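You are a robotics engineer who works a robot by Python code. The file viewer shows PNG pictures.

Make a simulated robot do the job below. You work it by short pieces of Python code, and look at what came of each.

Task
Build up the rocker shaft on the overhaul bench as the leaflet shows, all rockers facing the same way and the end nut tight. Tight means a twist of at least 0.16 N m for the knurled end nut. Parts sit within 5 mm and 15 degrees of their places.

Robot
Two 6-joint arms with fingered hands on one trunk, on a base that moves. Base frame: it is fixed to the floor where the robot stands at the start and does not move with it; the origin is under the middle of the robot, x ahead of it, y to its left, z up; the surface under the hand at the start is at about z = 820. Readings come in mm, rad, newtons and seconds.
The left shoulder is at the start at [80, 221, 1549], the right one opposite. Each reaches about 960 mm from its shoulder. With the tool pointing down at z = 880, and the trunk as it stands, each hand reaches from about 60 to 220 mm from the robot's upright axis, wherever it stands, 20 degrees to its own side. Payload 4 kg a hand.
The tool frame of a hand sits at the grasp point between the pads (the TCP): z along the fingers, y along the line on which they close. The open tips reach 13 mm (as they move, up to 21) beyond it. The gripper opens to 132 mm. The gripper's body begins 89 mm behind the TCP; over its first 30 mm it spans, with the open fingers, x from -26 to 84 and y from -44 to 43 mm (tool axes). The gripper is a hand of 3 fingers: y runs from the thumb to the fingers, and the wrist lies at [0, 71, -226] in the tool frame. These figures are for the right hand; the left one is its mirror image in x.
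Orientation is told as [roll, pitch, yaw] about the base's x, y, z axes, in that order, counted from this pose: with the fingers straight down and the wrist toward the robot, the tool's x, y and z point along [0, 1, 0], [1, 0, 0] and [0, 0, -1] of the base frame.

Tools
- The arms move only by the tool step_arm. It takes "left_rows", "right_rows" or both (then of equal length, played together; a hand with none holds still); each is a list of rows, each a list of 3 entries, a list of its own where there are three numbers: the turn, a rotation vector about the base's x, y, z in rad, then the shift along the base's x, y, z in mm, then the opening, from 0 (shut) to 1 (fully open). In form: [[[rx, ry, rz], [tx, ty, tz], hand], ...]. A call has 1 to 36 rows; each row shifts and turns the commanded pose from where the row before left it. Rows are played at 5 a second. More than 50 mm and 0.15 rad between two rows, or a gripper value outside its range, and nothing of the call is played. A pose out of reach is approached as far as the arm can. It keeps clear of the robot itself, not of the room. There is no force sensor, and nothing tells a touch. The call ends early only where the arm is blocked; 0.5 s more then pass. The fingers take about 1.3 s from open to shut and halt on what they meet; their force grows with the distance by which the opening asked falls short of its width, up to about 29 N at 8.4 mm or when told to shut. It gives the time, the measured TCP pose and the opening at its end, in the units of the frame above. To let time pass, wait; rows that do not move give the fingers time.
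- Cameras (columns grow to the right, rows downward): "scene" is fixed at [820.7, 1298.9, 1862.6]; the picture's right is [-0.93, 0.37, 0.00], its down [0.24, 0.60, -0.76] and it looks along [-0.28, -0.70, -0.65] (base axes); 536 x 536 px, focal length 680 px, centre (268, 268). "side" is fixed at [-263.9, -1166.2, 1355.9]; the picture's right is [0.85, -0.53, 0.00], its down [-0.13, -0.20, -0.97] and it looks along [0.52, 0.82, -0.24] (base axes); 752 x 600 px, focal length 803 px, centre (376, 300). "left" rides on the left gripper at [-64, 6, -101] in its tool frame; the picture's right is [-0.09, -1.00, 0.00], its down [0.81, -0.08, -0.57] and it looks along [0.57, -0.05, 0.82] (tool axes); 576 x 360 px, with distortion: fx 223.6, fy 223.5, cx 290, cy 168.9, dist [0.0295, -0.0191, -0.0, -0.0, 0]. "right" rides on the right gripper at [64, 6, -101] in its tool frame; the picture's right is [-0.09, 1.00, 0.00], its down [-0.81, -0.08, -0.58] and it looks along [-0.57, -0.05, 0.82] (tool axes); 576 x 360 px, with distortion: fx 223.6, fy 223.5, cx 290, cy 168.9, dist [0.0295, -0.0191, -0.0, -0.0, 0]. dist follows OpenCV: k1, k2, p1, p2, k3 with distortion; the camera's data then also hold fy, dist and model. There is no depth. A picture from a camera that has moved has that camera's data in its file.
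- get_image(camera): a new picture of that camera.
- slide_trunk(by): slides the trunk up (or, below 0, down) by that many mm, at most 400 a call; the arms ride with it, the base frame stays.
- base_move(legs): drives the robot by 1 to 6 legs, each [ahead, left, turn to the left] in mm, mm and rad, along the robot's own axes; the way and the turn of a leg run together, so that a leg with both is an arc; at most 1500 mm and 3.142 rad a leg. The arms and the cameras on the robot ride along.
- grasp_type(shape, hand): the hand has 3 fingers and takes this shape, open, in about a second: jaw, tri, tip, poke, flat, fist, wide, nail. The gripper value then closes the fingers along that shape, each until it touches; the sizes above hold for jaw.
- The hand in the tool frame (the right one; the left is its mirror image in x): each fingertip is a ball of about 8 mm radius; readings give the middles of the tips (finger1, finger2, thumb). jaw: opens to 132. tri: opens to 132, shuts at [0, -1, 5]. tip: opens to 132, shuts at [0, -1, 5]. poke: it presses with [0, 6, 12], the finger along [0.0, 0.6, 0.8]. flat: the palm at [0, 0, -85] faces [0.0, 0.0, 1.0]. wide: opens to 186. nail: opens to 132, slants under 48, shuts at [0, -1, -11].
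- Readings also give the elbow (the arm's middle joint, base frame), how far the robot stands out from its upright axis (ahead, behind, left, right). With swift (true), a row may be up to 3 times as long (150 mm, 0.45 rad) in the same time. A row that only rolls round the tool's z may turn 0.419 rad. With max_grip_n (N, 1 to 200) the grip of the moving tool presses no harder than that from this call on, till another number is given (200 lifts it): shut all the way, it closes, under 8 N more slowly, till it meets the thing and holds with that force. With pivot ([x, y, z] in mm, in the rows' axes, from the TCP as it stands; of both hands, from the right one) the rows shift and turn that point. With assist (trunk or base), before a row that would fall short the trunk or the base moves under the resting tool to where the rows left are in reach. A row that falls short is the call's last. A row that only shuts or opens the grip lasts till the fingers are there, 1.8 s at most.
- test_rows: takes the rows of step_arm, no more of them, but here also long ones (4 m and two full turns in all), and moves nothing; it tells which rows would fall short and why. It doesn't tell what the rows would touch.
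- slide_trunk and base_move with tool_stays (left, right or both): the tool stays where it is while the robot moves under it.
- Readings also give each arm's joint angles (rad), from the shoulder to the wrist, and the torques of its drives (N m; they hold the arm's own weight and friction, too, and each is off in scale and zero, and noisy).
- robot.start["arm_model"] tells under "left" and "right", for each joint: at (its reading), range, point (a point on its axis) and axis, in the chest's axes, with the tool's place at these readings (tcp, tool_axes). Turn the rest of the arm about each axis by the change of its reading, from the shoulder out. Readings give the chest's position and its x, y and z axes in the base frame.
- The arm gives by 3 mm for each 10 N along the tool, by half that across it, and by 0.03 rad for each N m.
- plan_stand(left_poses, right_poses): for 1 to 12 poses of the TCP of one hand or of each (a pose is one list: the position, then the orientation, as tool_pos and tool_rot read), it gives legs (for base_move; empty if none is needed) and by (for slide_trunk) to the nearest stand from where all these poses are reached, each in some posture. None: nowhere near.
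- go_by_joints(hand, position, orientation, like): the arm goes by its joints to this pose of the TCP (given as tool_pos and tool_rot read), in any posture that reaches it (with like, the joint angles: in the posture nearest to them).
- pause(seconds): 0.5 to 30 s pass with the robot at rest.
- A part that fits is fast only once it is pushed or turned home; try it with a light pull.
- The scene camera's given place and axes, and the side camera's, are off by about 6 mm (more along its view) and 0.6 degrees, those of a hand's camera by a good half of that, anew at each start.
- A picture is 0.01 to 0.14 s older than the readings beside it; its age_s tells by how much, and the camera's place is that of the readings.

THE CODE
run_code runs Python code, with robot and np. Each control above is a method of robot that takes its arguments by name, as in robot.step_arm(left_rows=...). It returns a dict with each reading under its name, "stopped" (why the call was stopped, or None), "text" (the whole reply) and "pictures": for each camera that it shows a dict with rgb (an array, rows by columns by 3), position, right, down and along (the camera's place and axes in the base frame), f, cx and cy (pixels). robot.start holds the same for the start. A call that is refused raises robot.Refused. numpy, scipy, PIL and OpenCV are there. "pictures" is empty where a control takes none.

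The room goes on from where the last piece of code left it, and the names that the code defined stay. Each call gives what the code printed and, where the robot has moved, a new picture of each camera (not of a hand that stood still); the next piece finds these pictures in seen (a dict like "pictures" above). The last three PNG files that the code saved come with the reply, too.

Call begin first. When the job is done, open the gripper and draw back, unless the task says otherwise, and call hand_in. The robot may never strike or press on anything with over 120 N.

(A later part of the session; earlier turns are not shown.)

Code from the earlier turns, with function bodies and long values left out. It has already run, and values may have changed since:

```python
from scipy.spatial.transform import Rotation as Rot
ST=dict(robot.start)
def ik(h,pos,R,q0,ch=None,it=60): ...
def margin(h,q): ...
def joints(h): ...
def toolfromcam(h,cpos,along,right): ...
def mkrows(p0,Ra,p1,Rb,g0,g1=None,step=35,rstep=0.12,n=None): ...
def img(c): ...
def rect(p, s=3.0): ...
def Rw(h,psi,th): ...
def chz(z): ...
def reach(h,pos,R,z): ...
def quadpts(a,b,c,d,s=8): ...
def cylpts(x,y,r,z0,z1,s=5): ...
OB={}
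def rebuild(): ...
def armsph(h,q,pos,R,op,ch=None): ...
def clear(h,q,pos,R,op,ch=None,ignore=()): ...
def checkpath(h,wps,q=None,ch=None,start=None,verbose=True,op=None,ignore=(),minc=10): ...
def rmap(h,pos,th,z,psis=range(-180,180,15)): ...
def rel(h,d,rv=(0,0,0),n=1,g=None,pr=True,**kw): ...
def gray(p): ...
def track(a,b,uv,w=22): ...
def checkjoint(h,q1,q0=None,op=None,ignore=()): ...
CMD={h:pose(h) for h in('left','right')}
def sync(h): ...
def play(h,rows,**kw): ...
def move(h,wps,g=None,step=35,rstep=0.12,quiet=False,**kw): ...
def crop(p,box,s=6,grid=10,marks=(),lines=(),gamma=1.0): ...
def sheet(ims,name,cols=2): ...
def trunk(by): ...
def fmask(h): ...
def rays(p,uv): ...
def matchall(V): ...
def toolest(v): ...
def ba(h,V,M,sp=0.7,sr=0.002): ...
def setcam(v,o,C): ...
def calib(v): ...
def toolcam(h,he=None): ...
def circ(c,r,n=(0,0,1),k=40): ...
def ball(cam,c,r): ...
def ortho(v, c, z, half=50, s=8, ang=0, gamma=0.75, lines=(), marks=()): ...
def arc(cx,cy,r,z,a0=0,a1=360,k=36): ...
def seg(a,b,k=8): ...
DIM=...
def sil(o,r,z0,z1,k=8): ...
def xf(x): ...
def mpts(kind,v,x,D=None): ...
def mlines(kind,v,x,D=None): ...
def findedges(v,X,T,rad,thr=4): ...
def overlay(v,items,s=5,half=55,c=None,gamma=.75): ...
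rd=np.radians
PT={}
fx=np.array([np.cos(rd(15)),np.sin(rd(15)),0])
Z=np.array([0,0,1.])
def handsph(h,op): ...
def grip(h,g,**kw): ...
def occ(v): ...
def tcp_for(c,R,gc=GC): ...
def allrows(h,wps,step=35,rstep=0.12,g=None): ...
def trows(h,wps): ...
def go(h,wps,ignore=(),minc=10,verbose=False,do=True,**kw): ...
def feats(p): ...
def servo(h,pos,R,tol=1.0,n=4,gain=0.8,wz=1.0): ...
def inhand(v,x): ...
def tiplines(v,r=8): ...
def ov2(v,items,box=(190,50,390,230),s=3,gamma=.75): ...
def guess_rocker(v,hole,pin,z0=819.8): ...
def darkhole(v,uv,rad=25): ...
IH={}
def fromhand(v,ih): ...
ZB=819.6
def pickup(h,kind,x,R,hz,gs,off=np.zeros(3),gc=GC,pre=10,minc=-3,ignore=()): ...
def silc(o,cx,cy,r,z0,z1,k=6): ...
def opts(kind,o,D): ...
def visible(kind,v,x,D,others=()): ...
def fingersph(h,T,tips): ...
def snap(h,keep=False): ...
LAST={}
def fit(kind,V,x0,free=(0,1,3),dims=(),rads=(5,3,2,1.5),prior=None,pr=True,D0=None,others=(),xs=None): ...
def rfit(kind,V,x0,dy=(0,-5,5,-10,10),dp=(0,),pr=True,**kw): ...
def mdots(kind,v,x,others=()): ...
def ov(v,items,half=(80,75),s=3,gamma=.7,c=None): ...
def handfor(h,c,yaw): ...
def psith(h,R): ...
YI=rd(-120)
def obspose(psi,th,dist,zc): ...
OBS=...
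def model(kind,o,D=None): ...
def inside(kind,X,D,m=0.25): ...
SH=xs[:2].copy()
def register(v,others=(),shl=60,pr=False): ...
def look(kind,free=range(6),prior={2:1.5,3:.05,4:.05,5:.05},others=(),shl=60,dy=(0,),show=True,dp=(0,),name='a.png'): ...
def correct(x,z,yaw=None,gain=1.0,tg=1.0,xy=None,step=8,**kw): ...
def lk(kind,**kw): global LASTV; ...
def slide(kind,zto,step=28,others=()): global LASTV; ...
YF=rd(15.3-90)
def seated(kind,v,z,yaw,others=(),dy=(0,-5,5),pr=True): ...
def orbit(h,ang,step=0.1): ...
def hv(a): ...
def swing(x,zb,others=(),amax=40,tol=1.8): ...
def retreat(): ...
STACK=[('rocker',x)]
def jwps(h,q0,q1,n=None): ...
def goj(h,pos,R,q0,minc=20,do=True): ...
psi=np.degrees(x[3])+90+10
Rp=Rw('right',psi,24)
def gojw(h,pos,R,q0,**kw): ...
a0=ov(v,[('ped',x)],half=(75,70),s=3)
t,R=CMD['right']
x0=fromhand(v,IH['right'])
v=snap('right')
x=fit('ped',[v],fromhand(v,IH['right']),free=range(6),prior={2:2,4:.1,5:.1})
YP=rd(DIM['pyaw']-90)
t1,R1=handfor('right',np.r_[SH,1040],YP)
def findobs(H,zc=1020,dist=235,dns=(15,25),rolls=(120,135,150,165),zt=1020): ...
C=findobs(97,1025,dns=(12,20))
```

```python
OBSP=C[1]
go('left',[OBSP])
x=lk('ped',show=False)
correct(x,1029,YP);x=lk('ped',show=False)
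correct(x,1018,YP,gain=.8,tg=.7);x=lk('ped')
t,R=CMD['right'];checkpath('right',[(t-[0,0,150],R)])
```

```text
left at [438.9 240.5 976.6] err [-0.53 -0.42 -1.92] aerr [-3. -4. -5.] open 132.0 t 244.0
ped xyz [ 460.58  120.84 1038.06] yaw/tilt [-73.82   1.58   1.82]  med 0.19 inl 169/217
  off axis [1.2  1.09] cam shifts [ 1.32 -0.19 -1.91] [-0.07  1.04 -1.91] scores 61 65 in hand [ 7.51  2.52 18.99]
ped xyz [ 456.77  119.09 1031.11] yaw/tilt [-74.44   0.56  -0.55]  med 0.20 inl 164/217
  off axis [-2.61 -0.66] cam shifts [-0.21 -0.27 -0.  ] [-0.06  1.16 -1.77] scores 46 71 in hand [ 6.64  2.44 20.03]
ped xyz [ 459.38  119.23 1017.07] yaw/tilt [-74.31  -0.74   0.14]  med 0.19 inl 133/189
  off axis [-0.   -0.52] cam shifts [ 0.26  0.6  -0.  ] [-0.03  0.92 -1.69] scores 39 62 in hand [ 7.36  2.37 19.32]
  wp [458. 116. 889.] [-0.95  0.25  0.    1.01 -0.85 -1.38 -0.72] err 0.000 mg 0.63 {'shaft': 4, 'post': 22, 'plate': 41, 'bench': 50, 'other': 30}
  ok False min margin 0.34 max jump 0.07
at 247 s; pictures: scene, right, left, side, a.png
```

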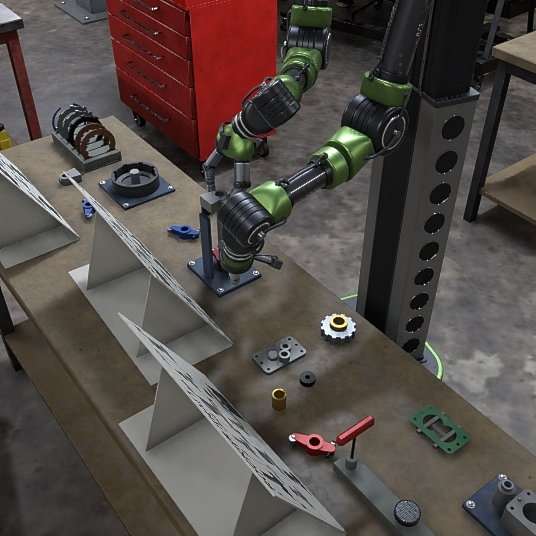

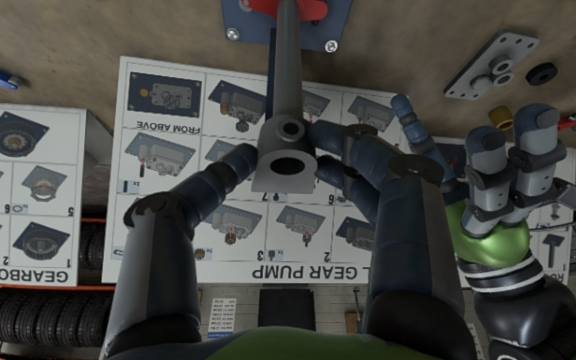

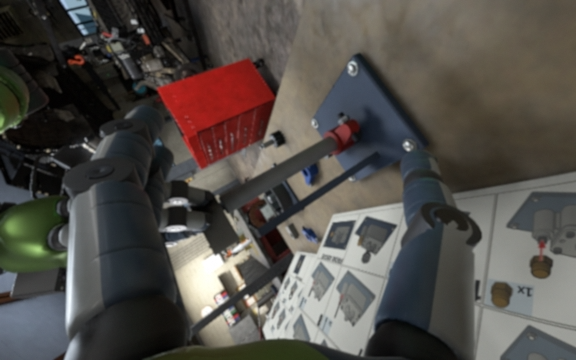

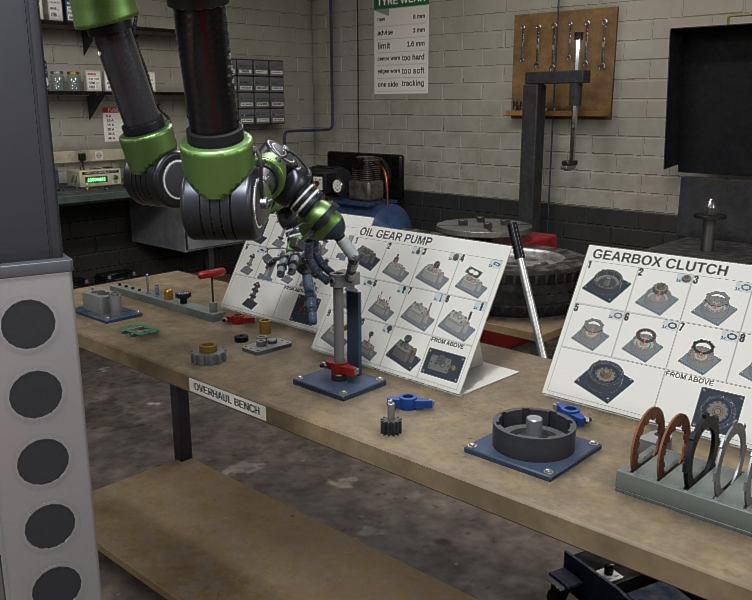

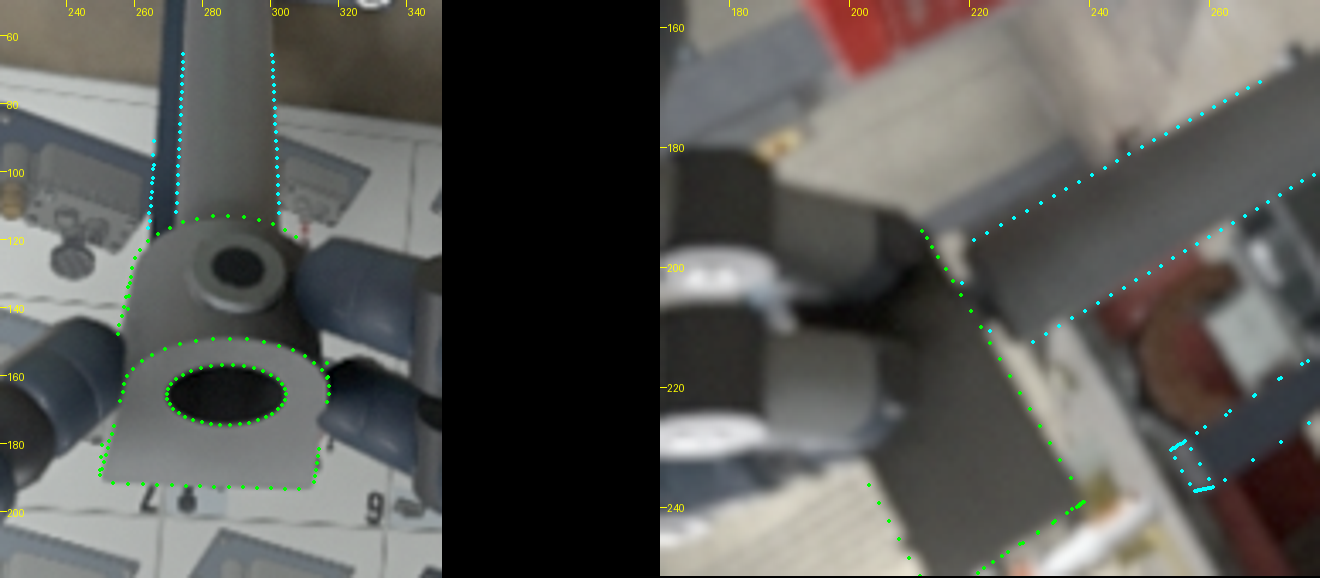

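```python
correct(x,1010,gain=.5,tg=.5,step=3);x=lk('ped',show=False)
if x[2]<1012:
    correct(x,1002.5,YP,gain=.0,tg=0,step=3);x=lk('ped')
else: x=lk('ped')
```

```text
ped xyz [ 459.25  120.14 1010.4 ] yaw/tilt [-74.42  -1.61   0.98]  med 0.15 inl 154/191
  off axis [-0.13  0.39] cam shifts [ 0.59 -0.17  0.  ] [ 0.06  0.64 -1.71] scores 32 67 in hand [ 7.49  2.96 19.05]
ped xyz [ 458.29  119.54 1002.86] yaw/tilt [-74.23  -1.01  -0.24]  med 0.19 inl 154/201
  off axis [-1.09 -0.22] cam shifts [ 1.26 -0.15 -0.43] [-0.01  0.97 -1.78] scores 32 58 in hand [ 7.41  2.95 18.48]
at 249 s; pictures: scene, right, side, a.png
```

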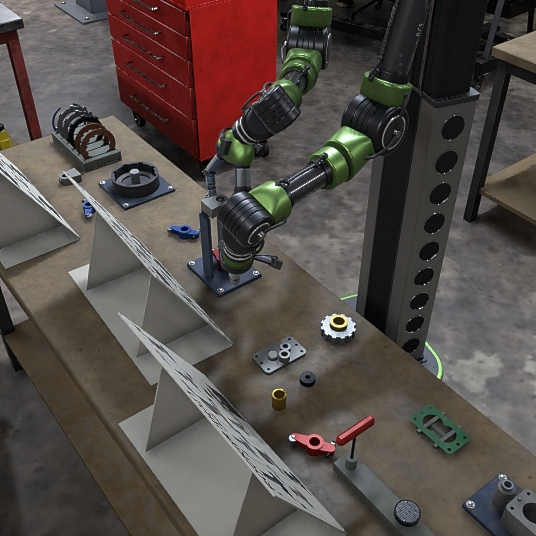

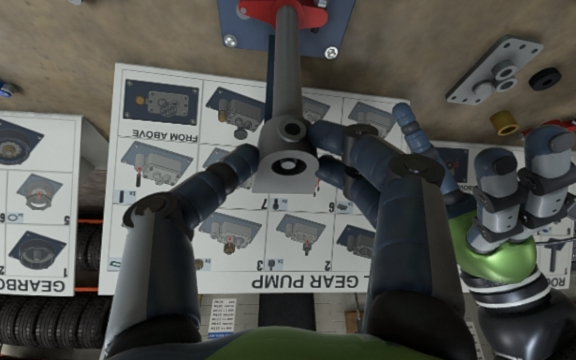

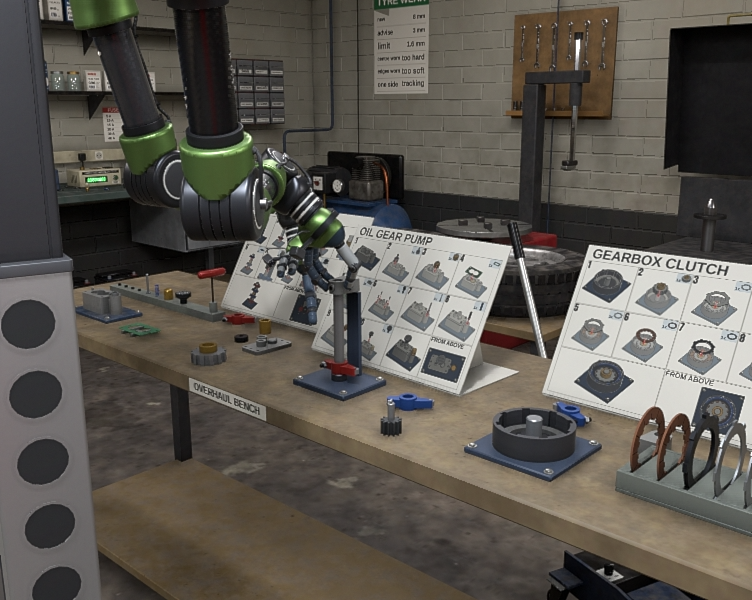

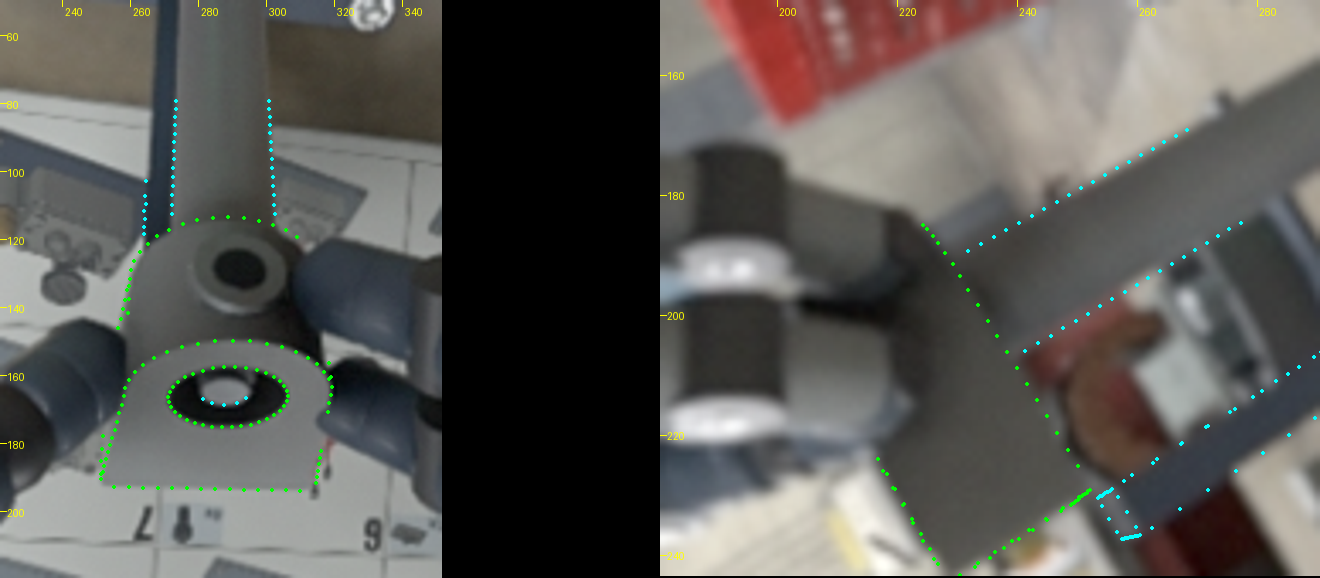

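```python
rel('right',[0,0,-7],n=3);x=lk('ped',show=False)
if x[2]<997.5:
    x,ok=slide('ped',869)
    a=snap('right');b=snap('left')
    sheet([crop(a,(190,40,390,240),2.5,grid=20,gamma=.7),crop(b,(250,80,400,205),4,grid=20,gamma=.7)],'a.png')
else: x=lk('ped')
```

```text
cmd [ 0  0 -7] got [ 0.5 -0.2 -5.2] rot [-0.  1.  2.] pos [ 457.4  116.6 1018.3] open 30.9 t 250.2
ped xyz [459.36 119.81 996.53] yaw/tilt [-74.97  -0.7   -0.35]  med 0.18 inl 128/175
  off axis [-0.02  0.05] cam shifts [ 0.32 -0.75 -0.76] [ 0.05  0.64 -1.78] scores 30 56 in hand [ 6.44  2.9  19.83]
z 997.3 axis [0.12 0.82] shift in hand [-0.27 -0.18  0.41] turn 0.4 lag [-0.62  0.84  1.1 ] open 30.9
z 968.5 axis [0.09 0.51] shift in hand [-0.44 -0.41 -0.01] turn 1.0 lag [-0.74  0.74  0.27] open 31.3
z 939.0 axis [0.57 1.13] shift in hand [-0.56 -0.43  0.65] turn 0.7 lag [-0.59  1.22 -1.19] open 31.3
z 911.2 axis [0.39 0.9 ] shift in hand [-0.38 -0.26  0.33] turn 1.0 lag [-0.42  0.97 -0.95] open 31.3
z 884.0 axis [0.22 0.67] shift in hand [-0.58 -0.2   0.4 ] turn 0.5 lag [-0.75  0.58 -0.2 ] open 31.3
z 869.9 axis [0.18 0.65] shift in hand [-0.47 -0.15  0.33] turn 0.9 lag [-0.66  0.53  0.75] open 31.3
at 257 s; pictures: scene, right, side, a.png
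```

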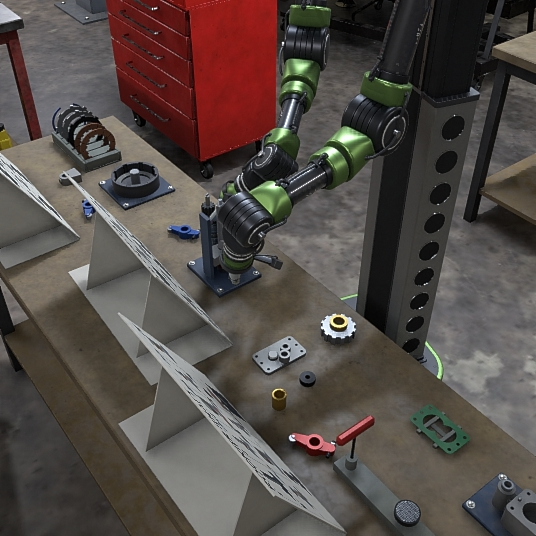

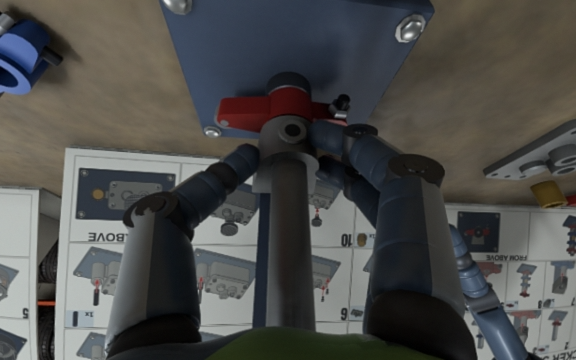

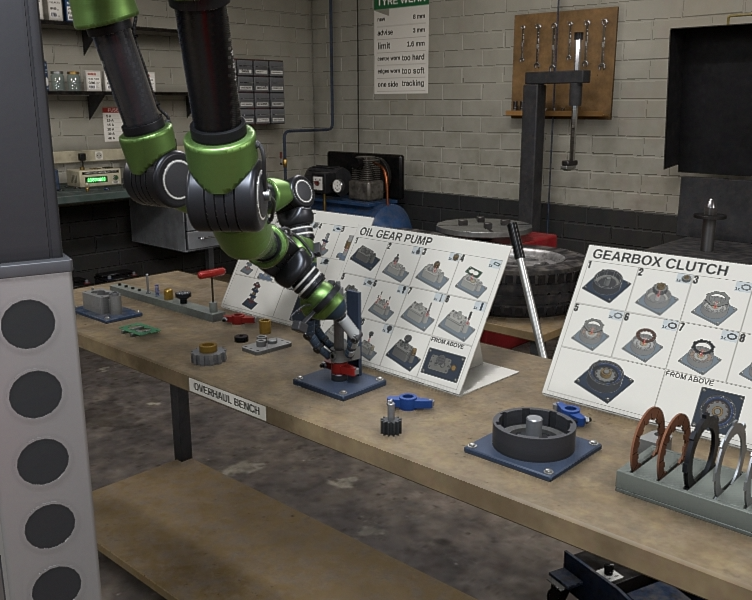

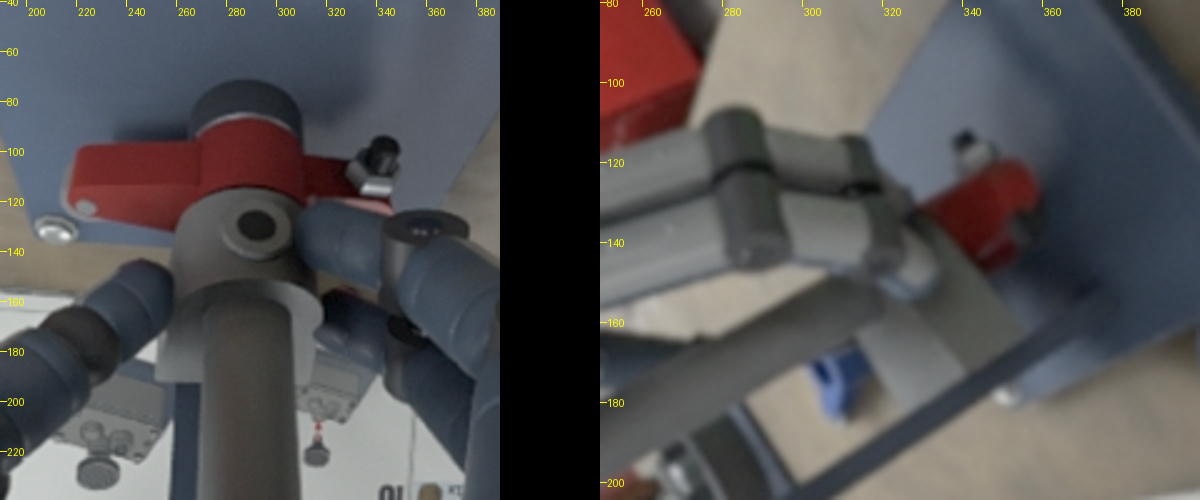

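```python
rel('right',[0,0,-2.5],pr=False)
grip('right',0.30);grip('right',0.38)
t,R=CMD['right'];fdir=hv(rd(psith('right',R)[0]))
go('right',[(t-fdir*25+Z*12,R),(t-fdir*65+Z*30,R)],minc=2,step=12)
v=snap('right');x=seated('ped',v,867,YP,STACK,dy=(0,));STACK.append(('ped',x))
STACK[0]=('rocker',seated('rocker',v,845,YF,STACK[1:],dy=(0,)))
sheet([ov(v,STACK,half=(70,60),s=3,gamma=.6)],'a.png',1)
go('left',[([420,340,1010],Rw('left',-15,20))])
go('right',[([390,0,940],Rw('right',35,15)),([460,-170,985],Rw('right',30,10))])
for z in(1585,1545,1500): rmap('right',[503,-50,838],24,z,(137,));rmap('right',[503,-50,930],10,z,(150,))
```

```text
right open 39.9 [[12.1, 27.1, 4.7], [-12.6, 27.7, 5.2], [-0.2, -27.9, 3.5]]
right open 49.4 [[12.5, 32.3, 5.5], [-11.7, 31.9, 5.5], [-0.2, -33.5, 3.6]]
right at [400.8  86.6 917.8] err [-0.2   0.6   0.35] aerr [ 2. -2.  2.] open 49.4 t 261.7
ped xyz [459.5  120.12 867.58] yaw/tilt [-74.26   0.     0.  ]  med 0.16 inl 74/91
rocker xyz [459.21 120.8  846.28] yaw/tilt [-75.64   0.     0.  ]  med 0.29 inl 89/111
left at [ 418.4  338.8 1009.4] err [-1.6 -1.2 -0.6] aerr [-2. -3. -1.] open 132.0 t 264.1
right at [ 458.8 -170.5  981. ] err [-1.2 -0.5 -4. ] aerr [-1. -1. -1.] open 49.4 t 267.2
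r [503, -50, 838] th 24 z 1585  137:0.66(2.0)
r [503, -50, 930] th 10 z 1585  150:0.81(2.2)
r [503, -50, 838] th 24 z 1545  137:0.78(2.2)
r [503, -50, 930] th 10 z 1545  150:0.73(2.3)
r [503, -50, 838] th 24 z 1500  137:0.65(2.4)
r [503, -50, 930] th 10 z 1500  150:0.64(2.4)
at 267 s; pictures: scene, right, left, side, a.png
```

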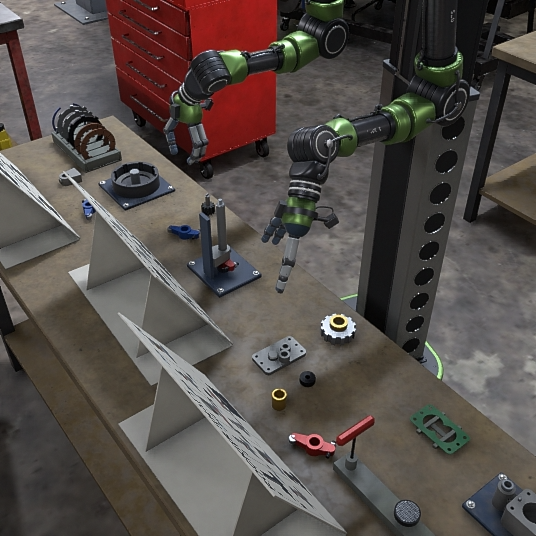

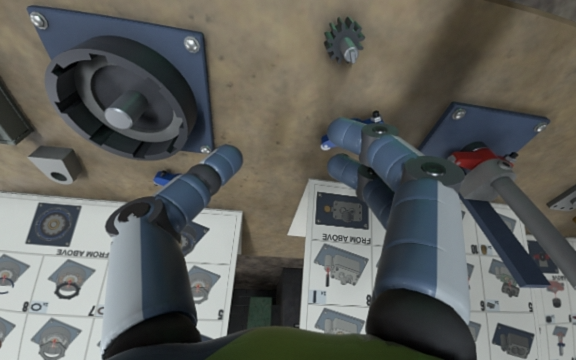

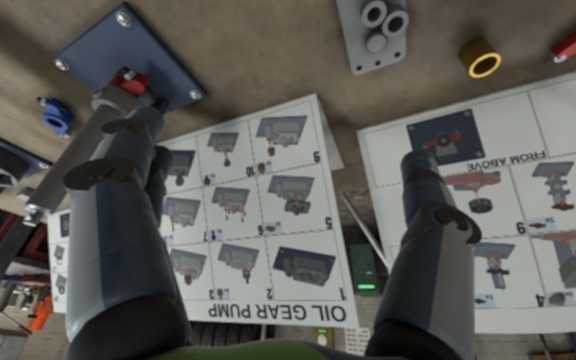

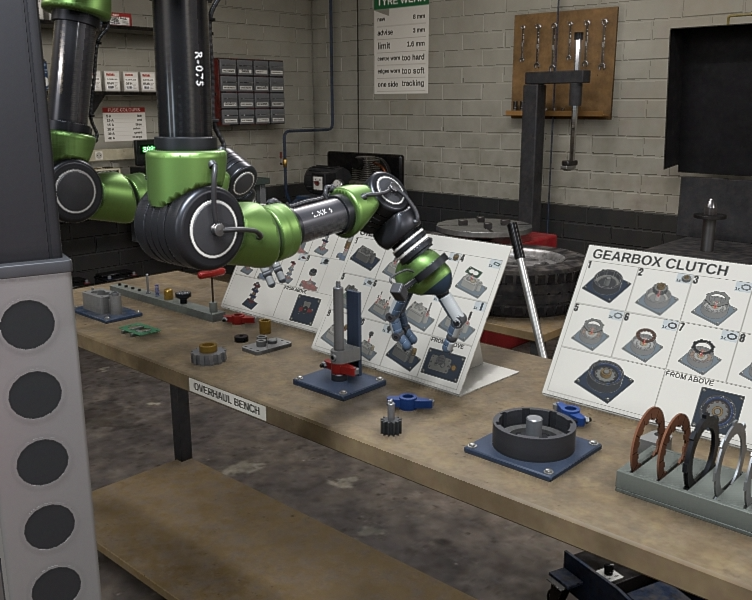

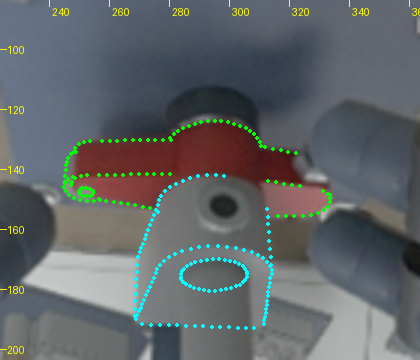

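```python
trunk(-40)
grip('right',0.42)
x=PT['b1'];Rr=Rw('right',np.degrees(x[3])+180,25);tg=tcp_for([x[0],x[1],ZB+15.5],Rr)
del OB['b1'];rebuild()
gojw('right',[470,-150,950],Rw('right',165,5),[0,0,0,1.7,0.6,-1.4,2.0],minc=25)
go('right',[(tg+[0,0,40],Rr)],verbose=True)
v=snap('right');x=rfit('rocker',[v],PT['b1'],dy=(0,));print(LAST['score'])
go('right',[(tg,Rr)],verbose=True,minc=-3,do=False)
```

```text
trunk [1.6, -0.9, 1546.4] None [417.6 338.3 969.2] [ 458.5 -169.8  940.4]
right open 54.6 [[12.1, 35.3, 4.6], [-11.9, 34.5, 4.7], [0.0, -36.3, 4.1]]
right at [ 471.3 -151.9  949. ] err [ 1.3 -1.9 -1. ] aerr [-4. -1. -1.] open 54.9 t 280.2
  wp [506. -51. 879.] [-0.12  0.24  0.    1.12  0.82 -1.14  2.33] err 0.000 mg 0.67 {'gear': 43, 'bench': 41}
  ok True min margin 0.49 max jump 0.07
right at [503.9 -48.1 880.4] err [-1.62  2.91  1.13] aerr [-3.  9.  0.] open 55.0 t 281.7
rocker xyz [503.7  -50.73 819.41] yaw/tilt [-42.67   0.     0.  ]  med 0.24 inl 158/210
119.33904562934313
  wp [506. -51. 839.] [-0.12  0.28  0.    0.93  0.87 -1.04  2.21] err 0.000 mg 0.79 {'gear': 46, 'bench': 1}
  ok True min margin 0.70 max jump 0.08
at 282 s; pictures: scene, right, left, side
```

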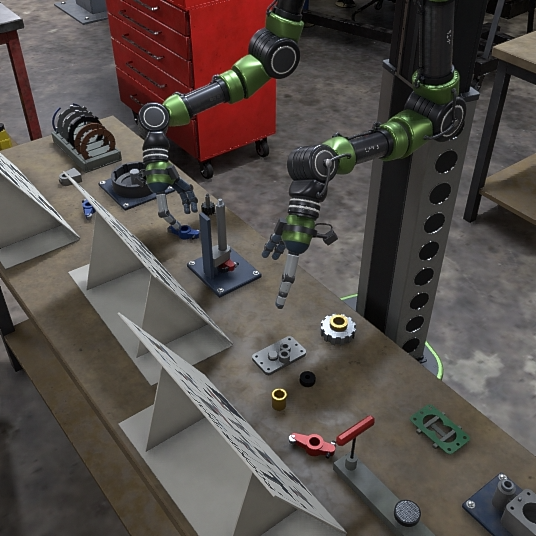

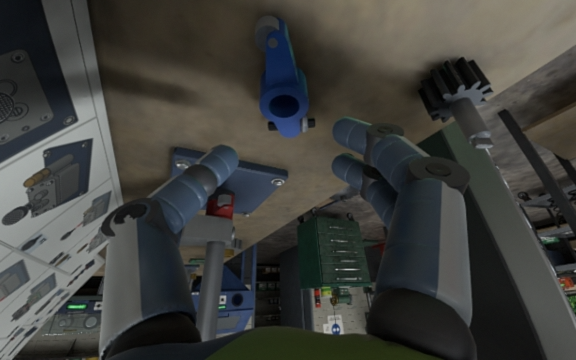

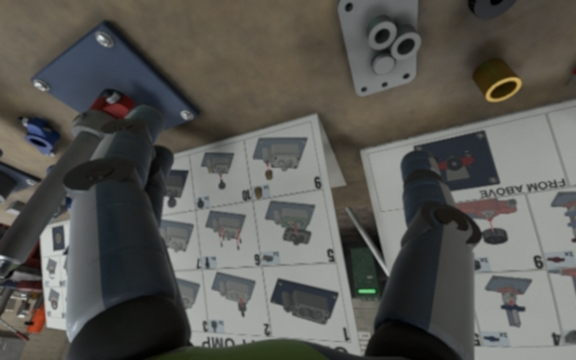

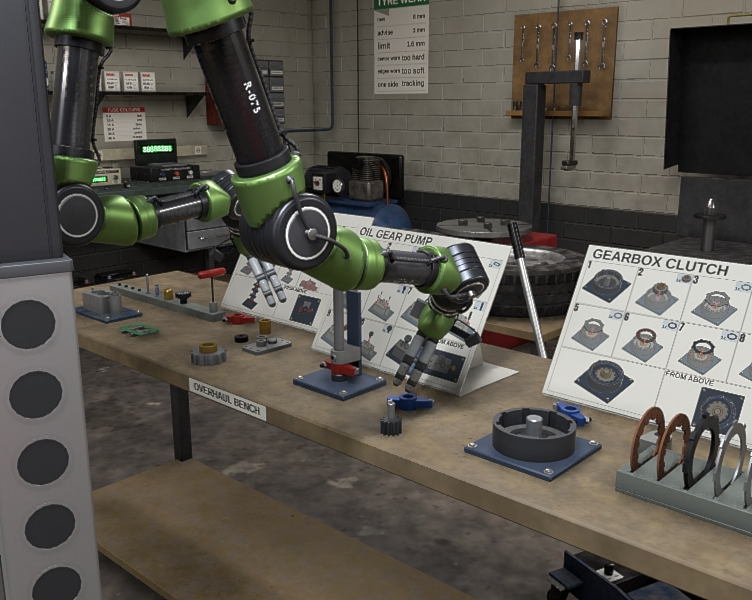

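```python
GC=np.array([0,2.0,4.6])
v,x=pickup('right','rocker',x,Rr,15.5,(0.33,0.27,0.22,0.18),gc=GC)
x=rfit('rocker',[v],x,dy=(0,-4,4,-8,8));IH['right']=inhand(v,x)
a0=ov(v,[('rocker',x)],half=(65,80),s=3)
rel('right',[0,0,16],n=2,pr=False);rel('right',[0,0,40],n=2,pr=False)
v=snap('right');x0=fromhand(v,IH['right']);print(x0[:3],np.degrees(x0[3:]))
x=rfit('rocker',[v],x0,dy=(0,-3,3),free=range(6),prior={2:2,4:.1,5:.1});IH['right']=inhand(v,x)
sheet([a0,ov(v,[('rocker',x)],half=(65,80),s=3)],'a.png')
```

```text
servo 0 err [-0.65  1.44  0.88] aerr [ 1.  8. -1.]
rocker xyz [503.25 -50.54 819.6 ] yaw/tilt [-42.93   0.     0.  ]  med 0.24 inl 150/214
residual [-0.2   0.56 -0.08] 0
rocker xyz [502.45 -51.07 819.6 ] yaw/tilt [-45.92   0.     0.  ]  med 0.32 inl 114/189
held: open 28.4 [ 12.2  19.8   3.8 -11.6  20.7   4.6   0.3 -21.3   2.7] in hand [ 5.19  2.28 19.75]
rocker xyz [502.45 -51.07 819.6 ] yaw/tilt [-45.91   0.     0.  ]  med 0.32 inl 114/189
[503.93 -51.76 874.96] [-45.93  -0.    -0.13]
rocker xyz [503.91 -50.51 875.04] yaw/tilt [-45.87   2.51   1.6 ]  med 0.20 inl 139/188
at 290 s; pictures: scene, right, side, a.png
```

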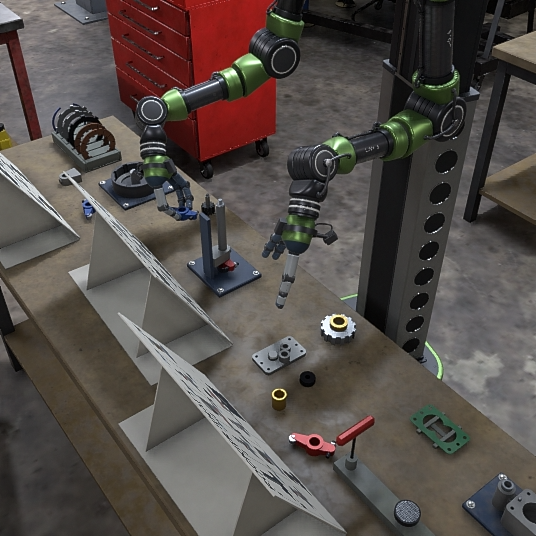

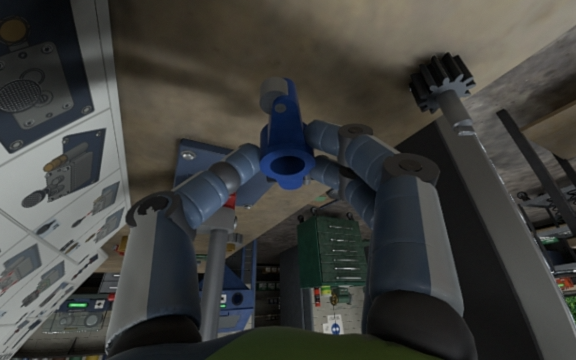

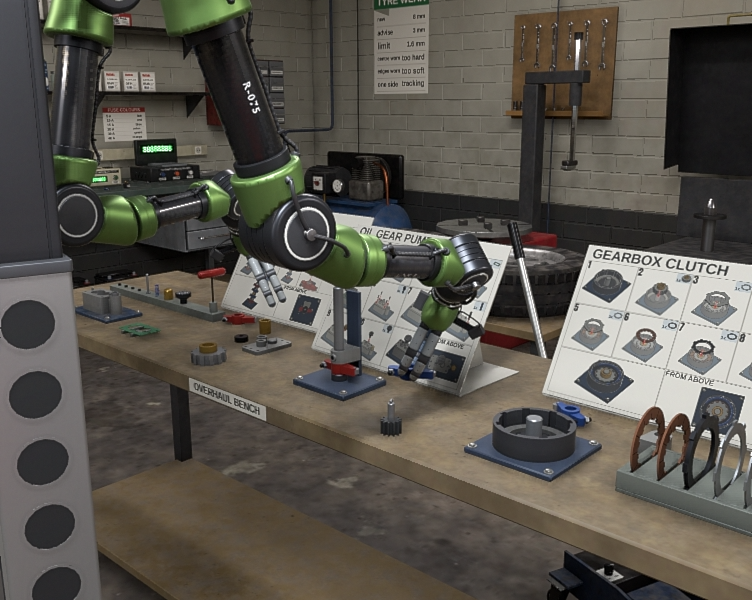

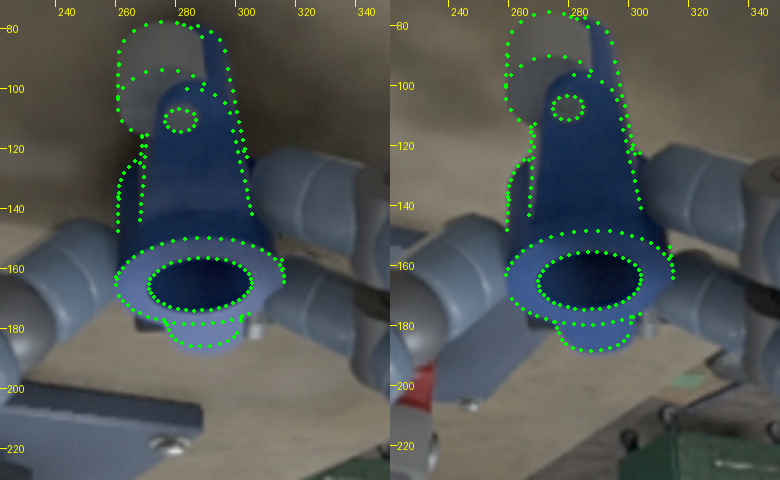

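```python
go('right',[([470,-150,955],Rw('right',165,5))],quiet=True)
gojw('right',[460,-150,1000],Rw('right',45,20),[-0.3,0,0,1.8,-0.6,-1.3,-1.8],minc=35)
def remeasure(kind):
    v=snap('right');x=rfit(kind,[v],fromhand(v,IH['right']),dy=(0,-3,3),free=range(6) if kind in('rocker','ped') else (0,1,2,4,5),prior={2:2,4:.1,5:.1});print('moved in hand',inhand(v,x)[0]-IH['right'][0]);IH['right']=inhand(v,x);return v,x
remeasure('rocker')
t1,R1=handfor('right',np.r_[SH,1042],YI);print(t1,psith('right',R1))
go('right',[([450,-20,1066],R1),(t1+Z*5,R1),(t1,R1)])
go('left',[([410,320,1000],Rw('left',-15,20)),OBS])
x=lk('rocker',show=False)
correct(x,1029,YI);x=lk('rocker',show=False)
correct(x,1018,gain=.8,tg=.7);x=lk('rocker')
```

```text
right at [ 461.1 -148.8 1001.8] err [1.1 1.2 1.8] aerr [2. 2. 5.] open 26.4 t 303.8
rocker xyz [ 462.26 -145.26  981.34] yaw/tilt [-137.38   -0.72    1.07]  med 0.16 inl 139/184
moved in hand [-0.17  0.4   0.28]
[ 459.33  115.88 1062.46] (np.float64(62.71570295251845), np.float64(21.29801647418988))
right at [ 461.1  116.3 1065.4] err [1.77 0.42 2.94] aerr [-1.  4.  2.] open 26.4 t 307.1
left at [389.1 216.  981.6] err [-0.07  1.36  0.25] aerr [-2. -5.  1.] open 132.0 t 309.4
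rocker xyz [ 460.37  120.12 1044.72] yaw/tilt [-120.16    0.41   -1.24]  med 0.28 inl 188/308
  off axis [1.   0.36] cam shifts [0.43 0.22 0.27] [-0.37  1.61 -0.79] scores 63 72 in hand [ 4.11  1.84 20.15]
rocker xyz [ 459.79  119.27 1028.21] yaw/tilt [-120.39    0.01   -0.71]  med 0.41 inl 176/298
  off axis [ 0.42 -0.48] cam shifts [-0.55 -0.37  1.  ] [-0.24  1.35 -0.8 ] scores 48 79 in hand [ 4.    1.58 20.47]
rocker xyz [ 458.68  117.44 1017.91] yaw/tilt [-120.5    -0.3    -0.06]  med 0.27 inl 212/292
  off axis [-0.69 -2.32] cam shifts [-0.9  -0.7   0.89] [-0.17  1.33 -0.68] scores 31 73 in hand [ 4.26  1.55 19.83]
at 312 s; pictures: scene, right, left, side, a.png
```

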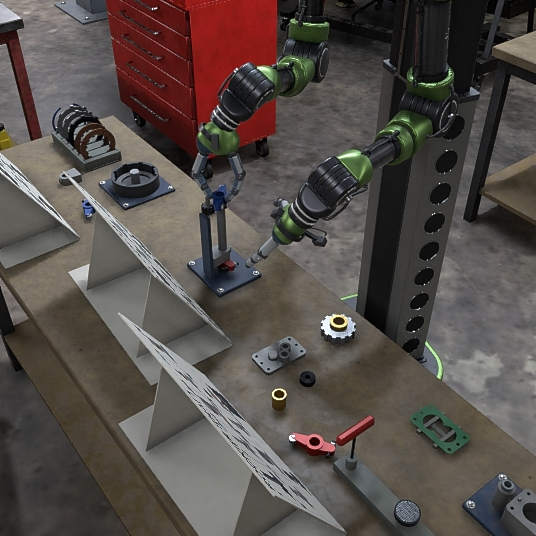

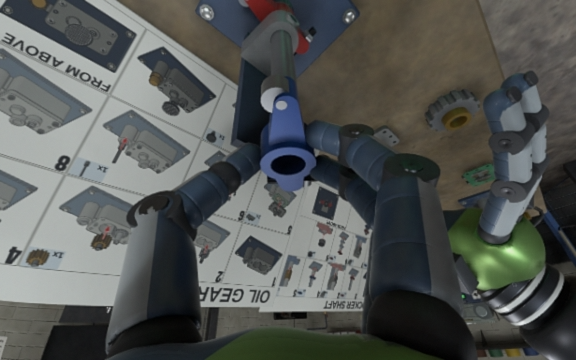

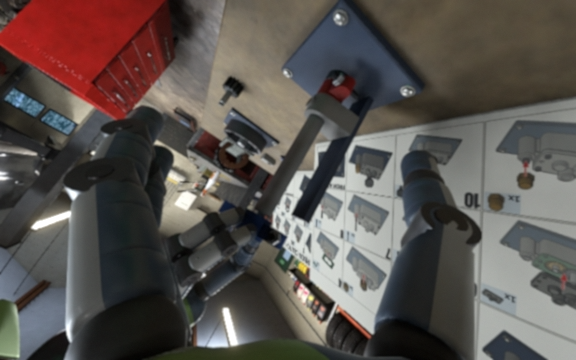

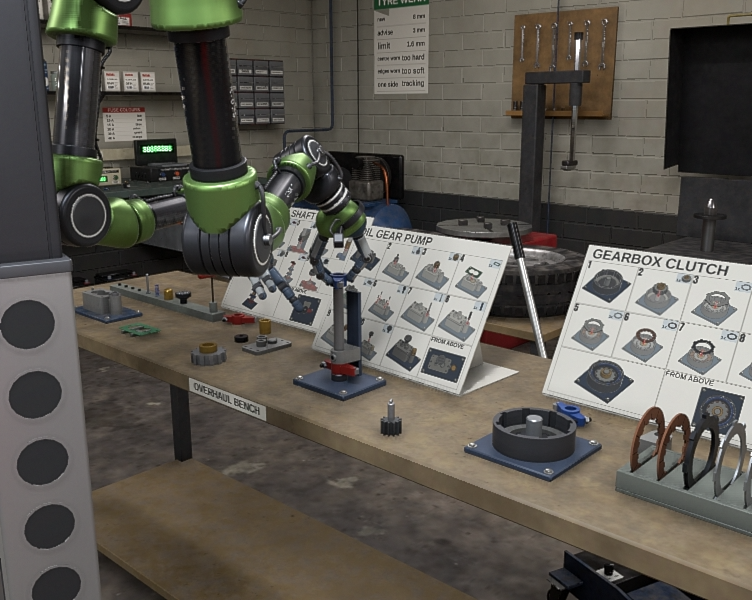

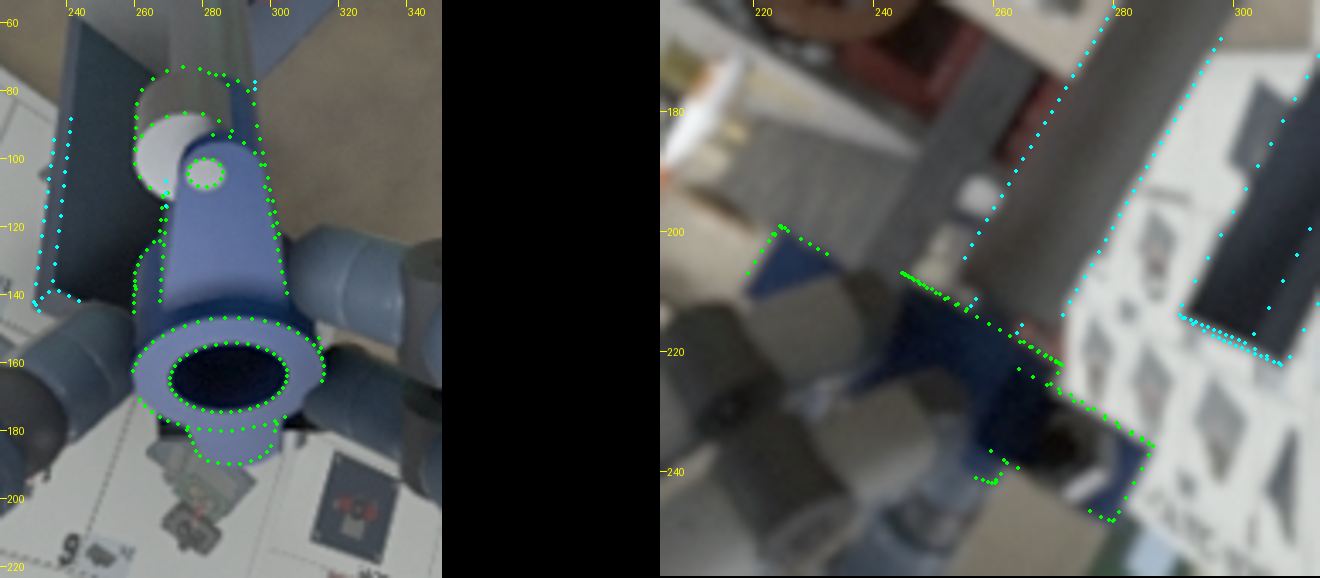

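```python
def thread(kind,x,yaw=None,shl=60,zend=1003,**kw):
    for attempt in range(3):
        for i in range(6):
            if np.linalg.norm(x[:2]-SH)<0.8 and np.degrees(np.hypot(x[4],x[5]))<1.1 and x[2]<1019.5: break
            correct(x,1017.5 if abs(x[2]-1017.5)>1.5 else x[2],yaw,gain=.6,tg=.6);x=lk(kind,show=False,shl=shl,**kw)
        dz=1010-x[2];rel('right',[0,0,dz],n=3,pr=False);x=lk(kind,show=False,shl=shl,**kw)
        if x[2]<1012.2:
            rel('right',[0,0,zend-x[2]],n=3,pr=False);x=lk(kind,shl=shl,**kw)
            return x,x[2]<zend+2.5
        print('did not pass the shoulder');rel('right',[0,0,7],n=2,pr=False);x=lk(kind,shl=shl,**kw)
    return x,False
x,ok=thread('rocker',x,shl=100)
if ok:
    t,R=CMD['right'];okp,_,_=checkpath('right',[(t-[0,0,x[2]-892],R)],minc=0)
    if okp: x,ok=slide('rocker',894)
```

```text
rocker xyz [ 459.1   118.86 1018.81] yaw/tilt [-120.55   -0.03   -0.2 ]  med 0.30 inl 205/291
  off axis [-0.28 -0.89] cam shifts [ 0.08 -0.18  1.07] [-0.45  1.67 -0.7 ] scores 41 76 in hand [ 4.35  1.54 19.73]
rocker xyz [ 459.94  119.74 1018.37] yaw/tilt [-120.55   -0.03   -0.19]  med 0.28 inl 216/294
  off axis [ 0.56 -0.01] cam shifts [0.   0.01 0.51] [-0.42  1.65 -0.8 ] scores 44 77 in hand [ 4.32  1.53 19.8 ]
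rocker xyz [ 458.78  119.1  1009.92] yaw/tilt [-120.32   -2.13    2.31]  med 0.45 inl 177/276
  off axis [-0.6  -0.65] cam shifts [-0.25  0.38 -0.16] [-0.42  1.81 -0.49] scores 37 75 in hand [ 5.69  2.11 18.51]
rocker xyz [ 458.87  119.07 1003.44] yaw/tilt [-120.4    -1.09    1.13]  med 0.39 inl 152/271
  off axis [-0.51 -0.68] cam shifts [ 0.04 -0.74 -0.59] [-0.35  1.71 -0.36] scores 34 73 in hand [ 5.28  1.78 18.49]
  wp [459. 118. 910.] [-0.81  0.1   0.    1.42 -0.63 -1.09 -1.55] err 0.000 mg 0.92 {'shaft': 3, 'post': 9}
  ok True min margin 0.68 max jump 0.05
z 1004.0 axis [0.01 0.7 ] shift in hand [-0.37 -0.24  1.39] turn 0.9 lag [ 0.95 -0.45  1.9 ] open 26.1
z 975.1 axis [-0.63  0.53] shift in hand [-0.34 -0.18  0.99] turn 0.6 lag [ 0.4  -0.53  1.01] open 26.0
z 948.7 axis [-0.42  0.37] shift in hand [-0.52 -0.08  1.32] turn 1.0 lag [ 0.6  -1.    2.56] open 26.0
z 919.8 axis [-0.28  0.27] shift in hand [-0.45 -0.17  1.23] turn 0.9 lag [ 0.7  -0.95  1.63] open 26.0
z 894.1 axis [0.61 0.42] shift in hand [-0.62 -0.14  1.46] turn 1.1 lag [ 1.52 -1.01  1.76] open 26.0
at 321 s; pictures: scene, right, side, a.png
```

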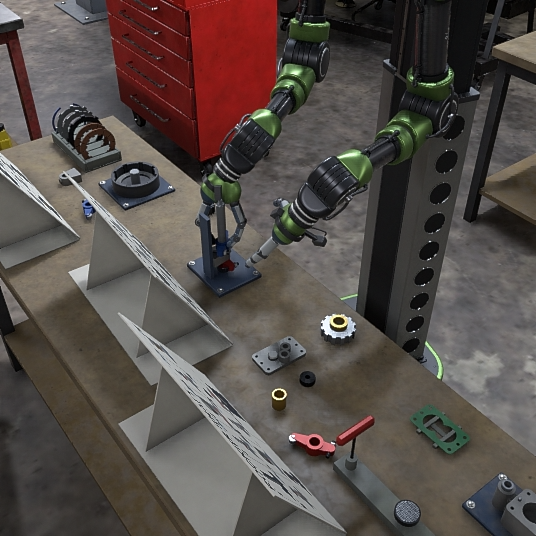

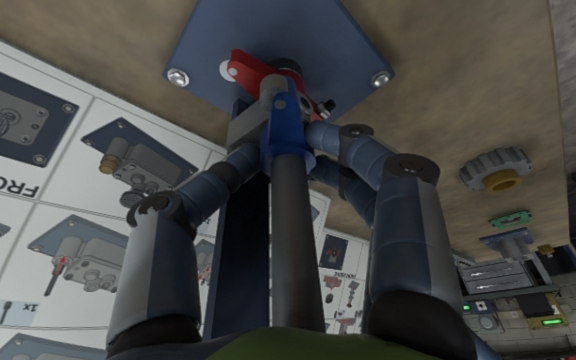

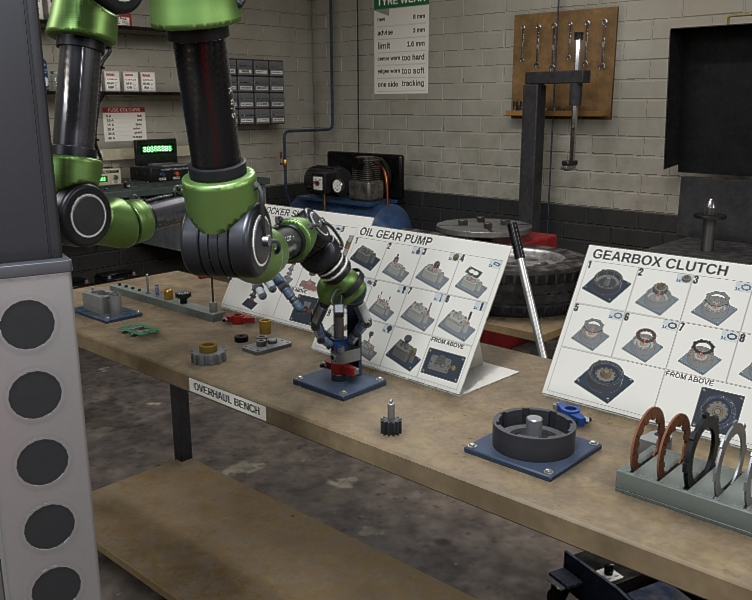

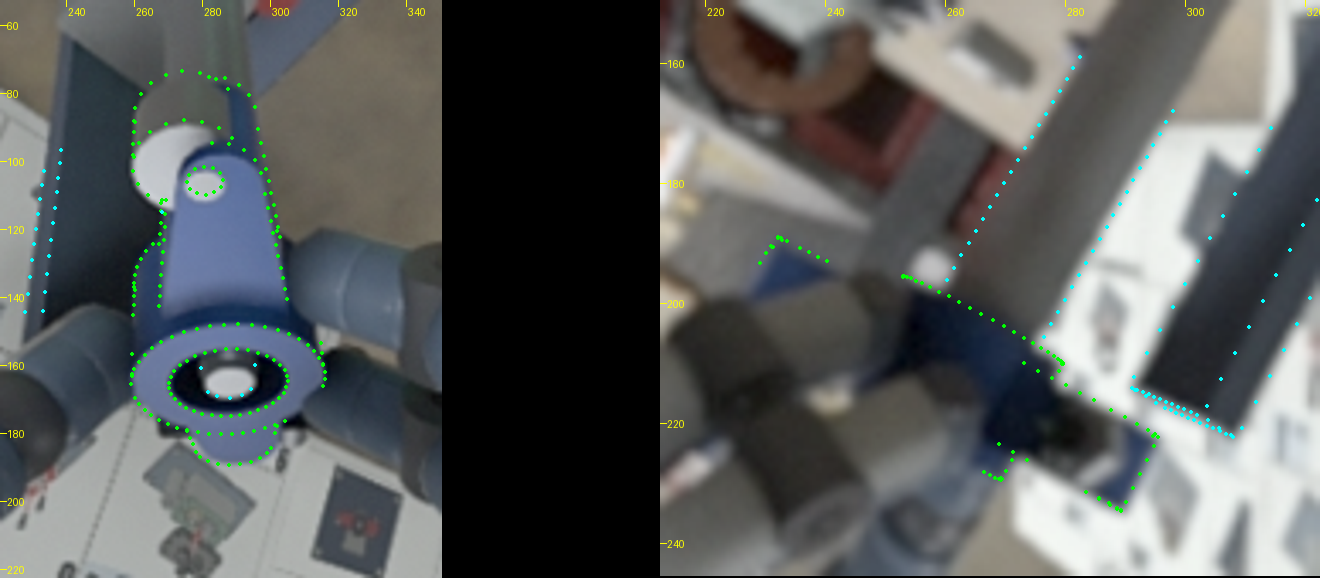

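```python
def release_and_swing(z,lower=1.5,hz=13):
    rel('right',[0,0,-lower],pr=False)
    rel('right',[0,0,0],g=0.26,pr=False);rel('right',[0,0,0],g=0.33,pr=False)
    v=snap('right');x=seated('rocker',v,z,YI,STACK);zb=x[2]
    assert abs(zb-z)<3.5
    R=Rw('right',np.degrees(x[3])+180,22)
    tA=tcp_for(np.r_[SH,zb+hz]+hv(x[3])*31,R,np.array([0,0,4.6]))
    go('right',[(tA,R)],minc=2,step=8,quiet=True)
    v=servo('right',tA,R,1.5,n=3)
    rel('right',[0,0,0],g=0.16,pr=False)
    v=snap('right');x=seated('rocker',v,zb,x[3],STACK)
    v,x=swing(x,zb,STACK,amax=39)
    return v,x
v,x=release_and_swing(892)
a0=ov(v,[('rocker',x)],half=(70,60),s=3,gamma=.6)
grip('right',0.28)
t,R=CMD['right'];o=hv(YF)
go('right',[(t+o*30+Z*6,R),(t+o*50-fx*30+Z*30,Rw('right',75,15))],minc=2,step=15,quiet=True)
grip('right',0.5)
def checkstack(v):
    for i,(k,x) in enumerate(STACK):
        STACK[i]=(k,seated(k,v,x[2],x[3],STACK[:i]+STACK[i+1:],dy=(0,-4,4)))
STACK.append(('rocker',x))
v=snap('right');checkstack(v)
sheet([a0,ov(v,STACK,half=(70,60),s=3,gamma=.6,c=np.r_[SH,885])],'a.png')
```

```text
rocker xyz [459.59 120.73 891.1 ] yaw/tilt [-119.38    0.      0.  ]  med 0.25 inl 91/137
servo 2 err [1.18 0.68 0.28] aerr [-3. -2.  0.]
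rocker xyz [460.15 120.56 891.29] yaw/tilt [-119.85    0.      0.  ]  med 0.24 inl 93/122
rocker xyz [458.76 121.7  890.43] yaw/tilt [-84.26   0.     0.  ]  med 0.26 inl 47/121
  yaw error -9.6
rocker xyz [459.23 121.42 890.35] yaw/tilt [-82.47   0.     0.  ]  med 0.35 inl 72/114
  yaw error -7.8
rocker xyz [459.89 116.96 892.83] yaw/tilt [-81.67   0.     0.  ]  med 0.33 inl 46/121
  yaw error -7.0
rocker xyz [459.27 115.95 893.33] yaw/tilt [-79.58   0.     0.  ]  med 0.25 inl 41/116
  yaw error -4.9
rocker xyz [459.45 115.48 893.34] yaw/tilt [-76.63   0.     0.  ]  med 0.30 inl 42/114
  yaw error -1.9
right open 37.3 [[12.4, 26.8, 5.6], [-12.3, 25.3, 5.6], [0.1, -27.8, 4.9]]
right open 65.3 [[11.8, 40.6, 5.1], [-11.8, 40.6, 6.0], [0.7, -41.7, 3.2]]
rocker xyz [459.68 119.67 844.88] yaw/tilt [-74.78   0.     0.  ]  med 0.25 inl 72/97
ped xyz [459.54 119.4  866.24] yaw/tilt [-71.66   0.     0.  ]  med 0.15 inl 29/37
rocker xyz [459.79 120.42 889.84] yaw/tilt [-72.58   0.     0.  ]  med 0.32 inl 58/145
at 335 s; pictures: scene, right, side, a.png
```

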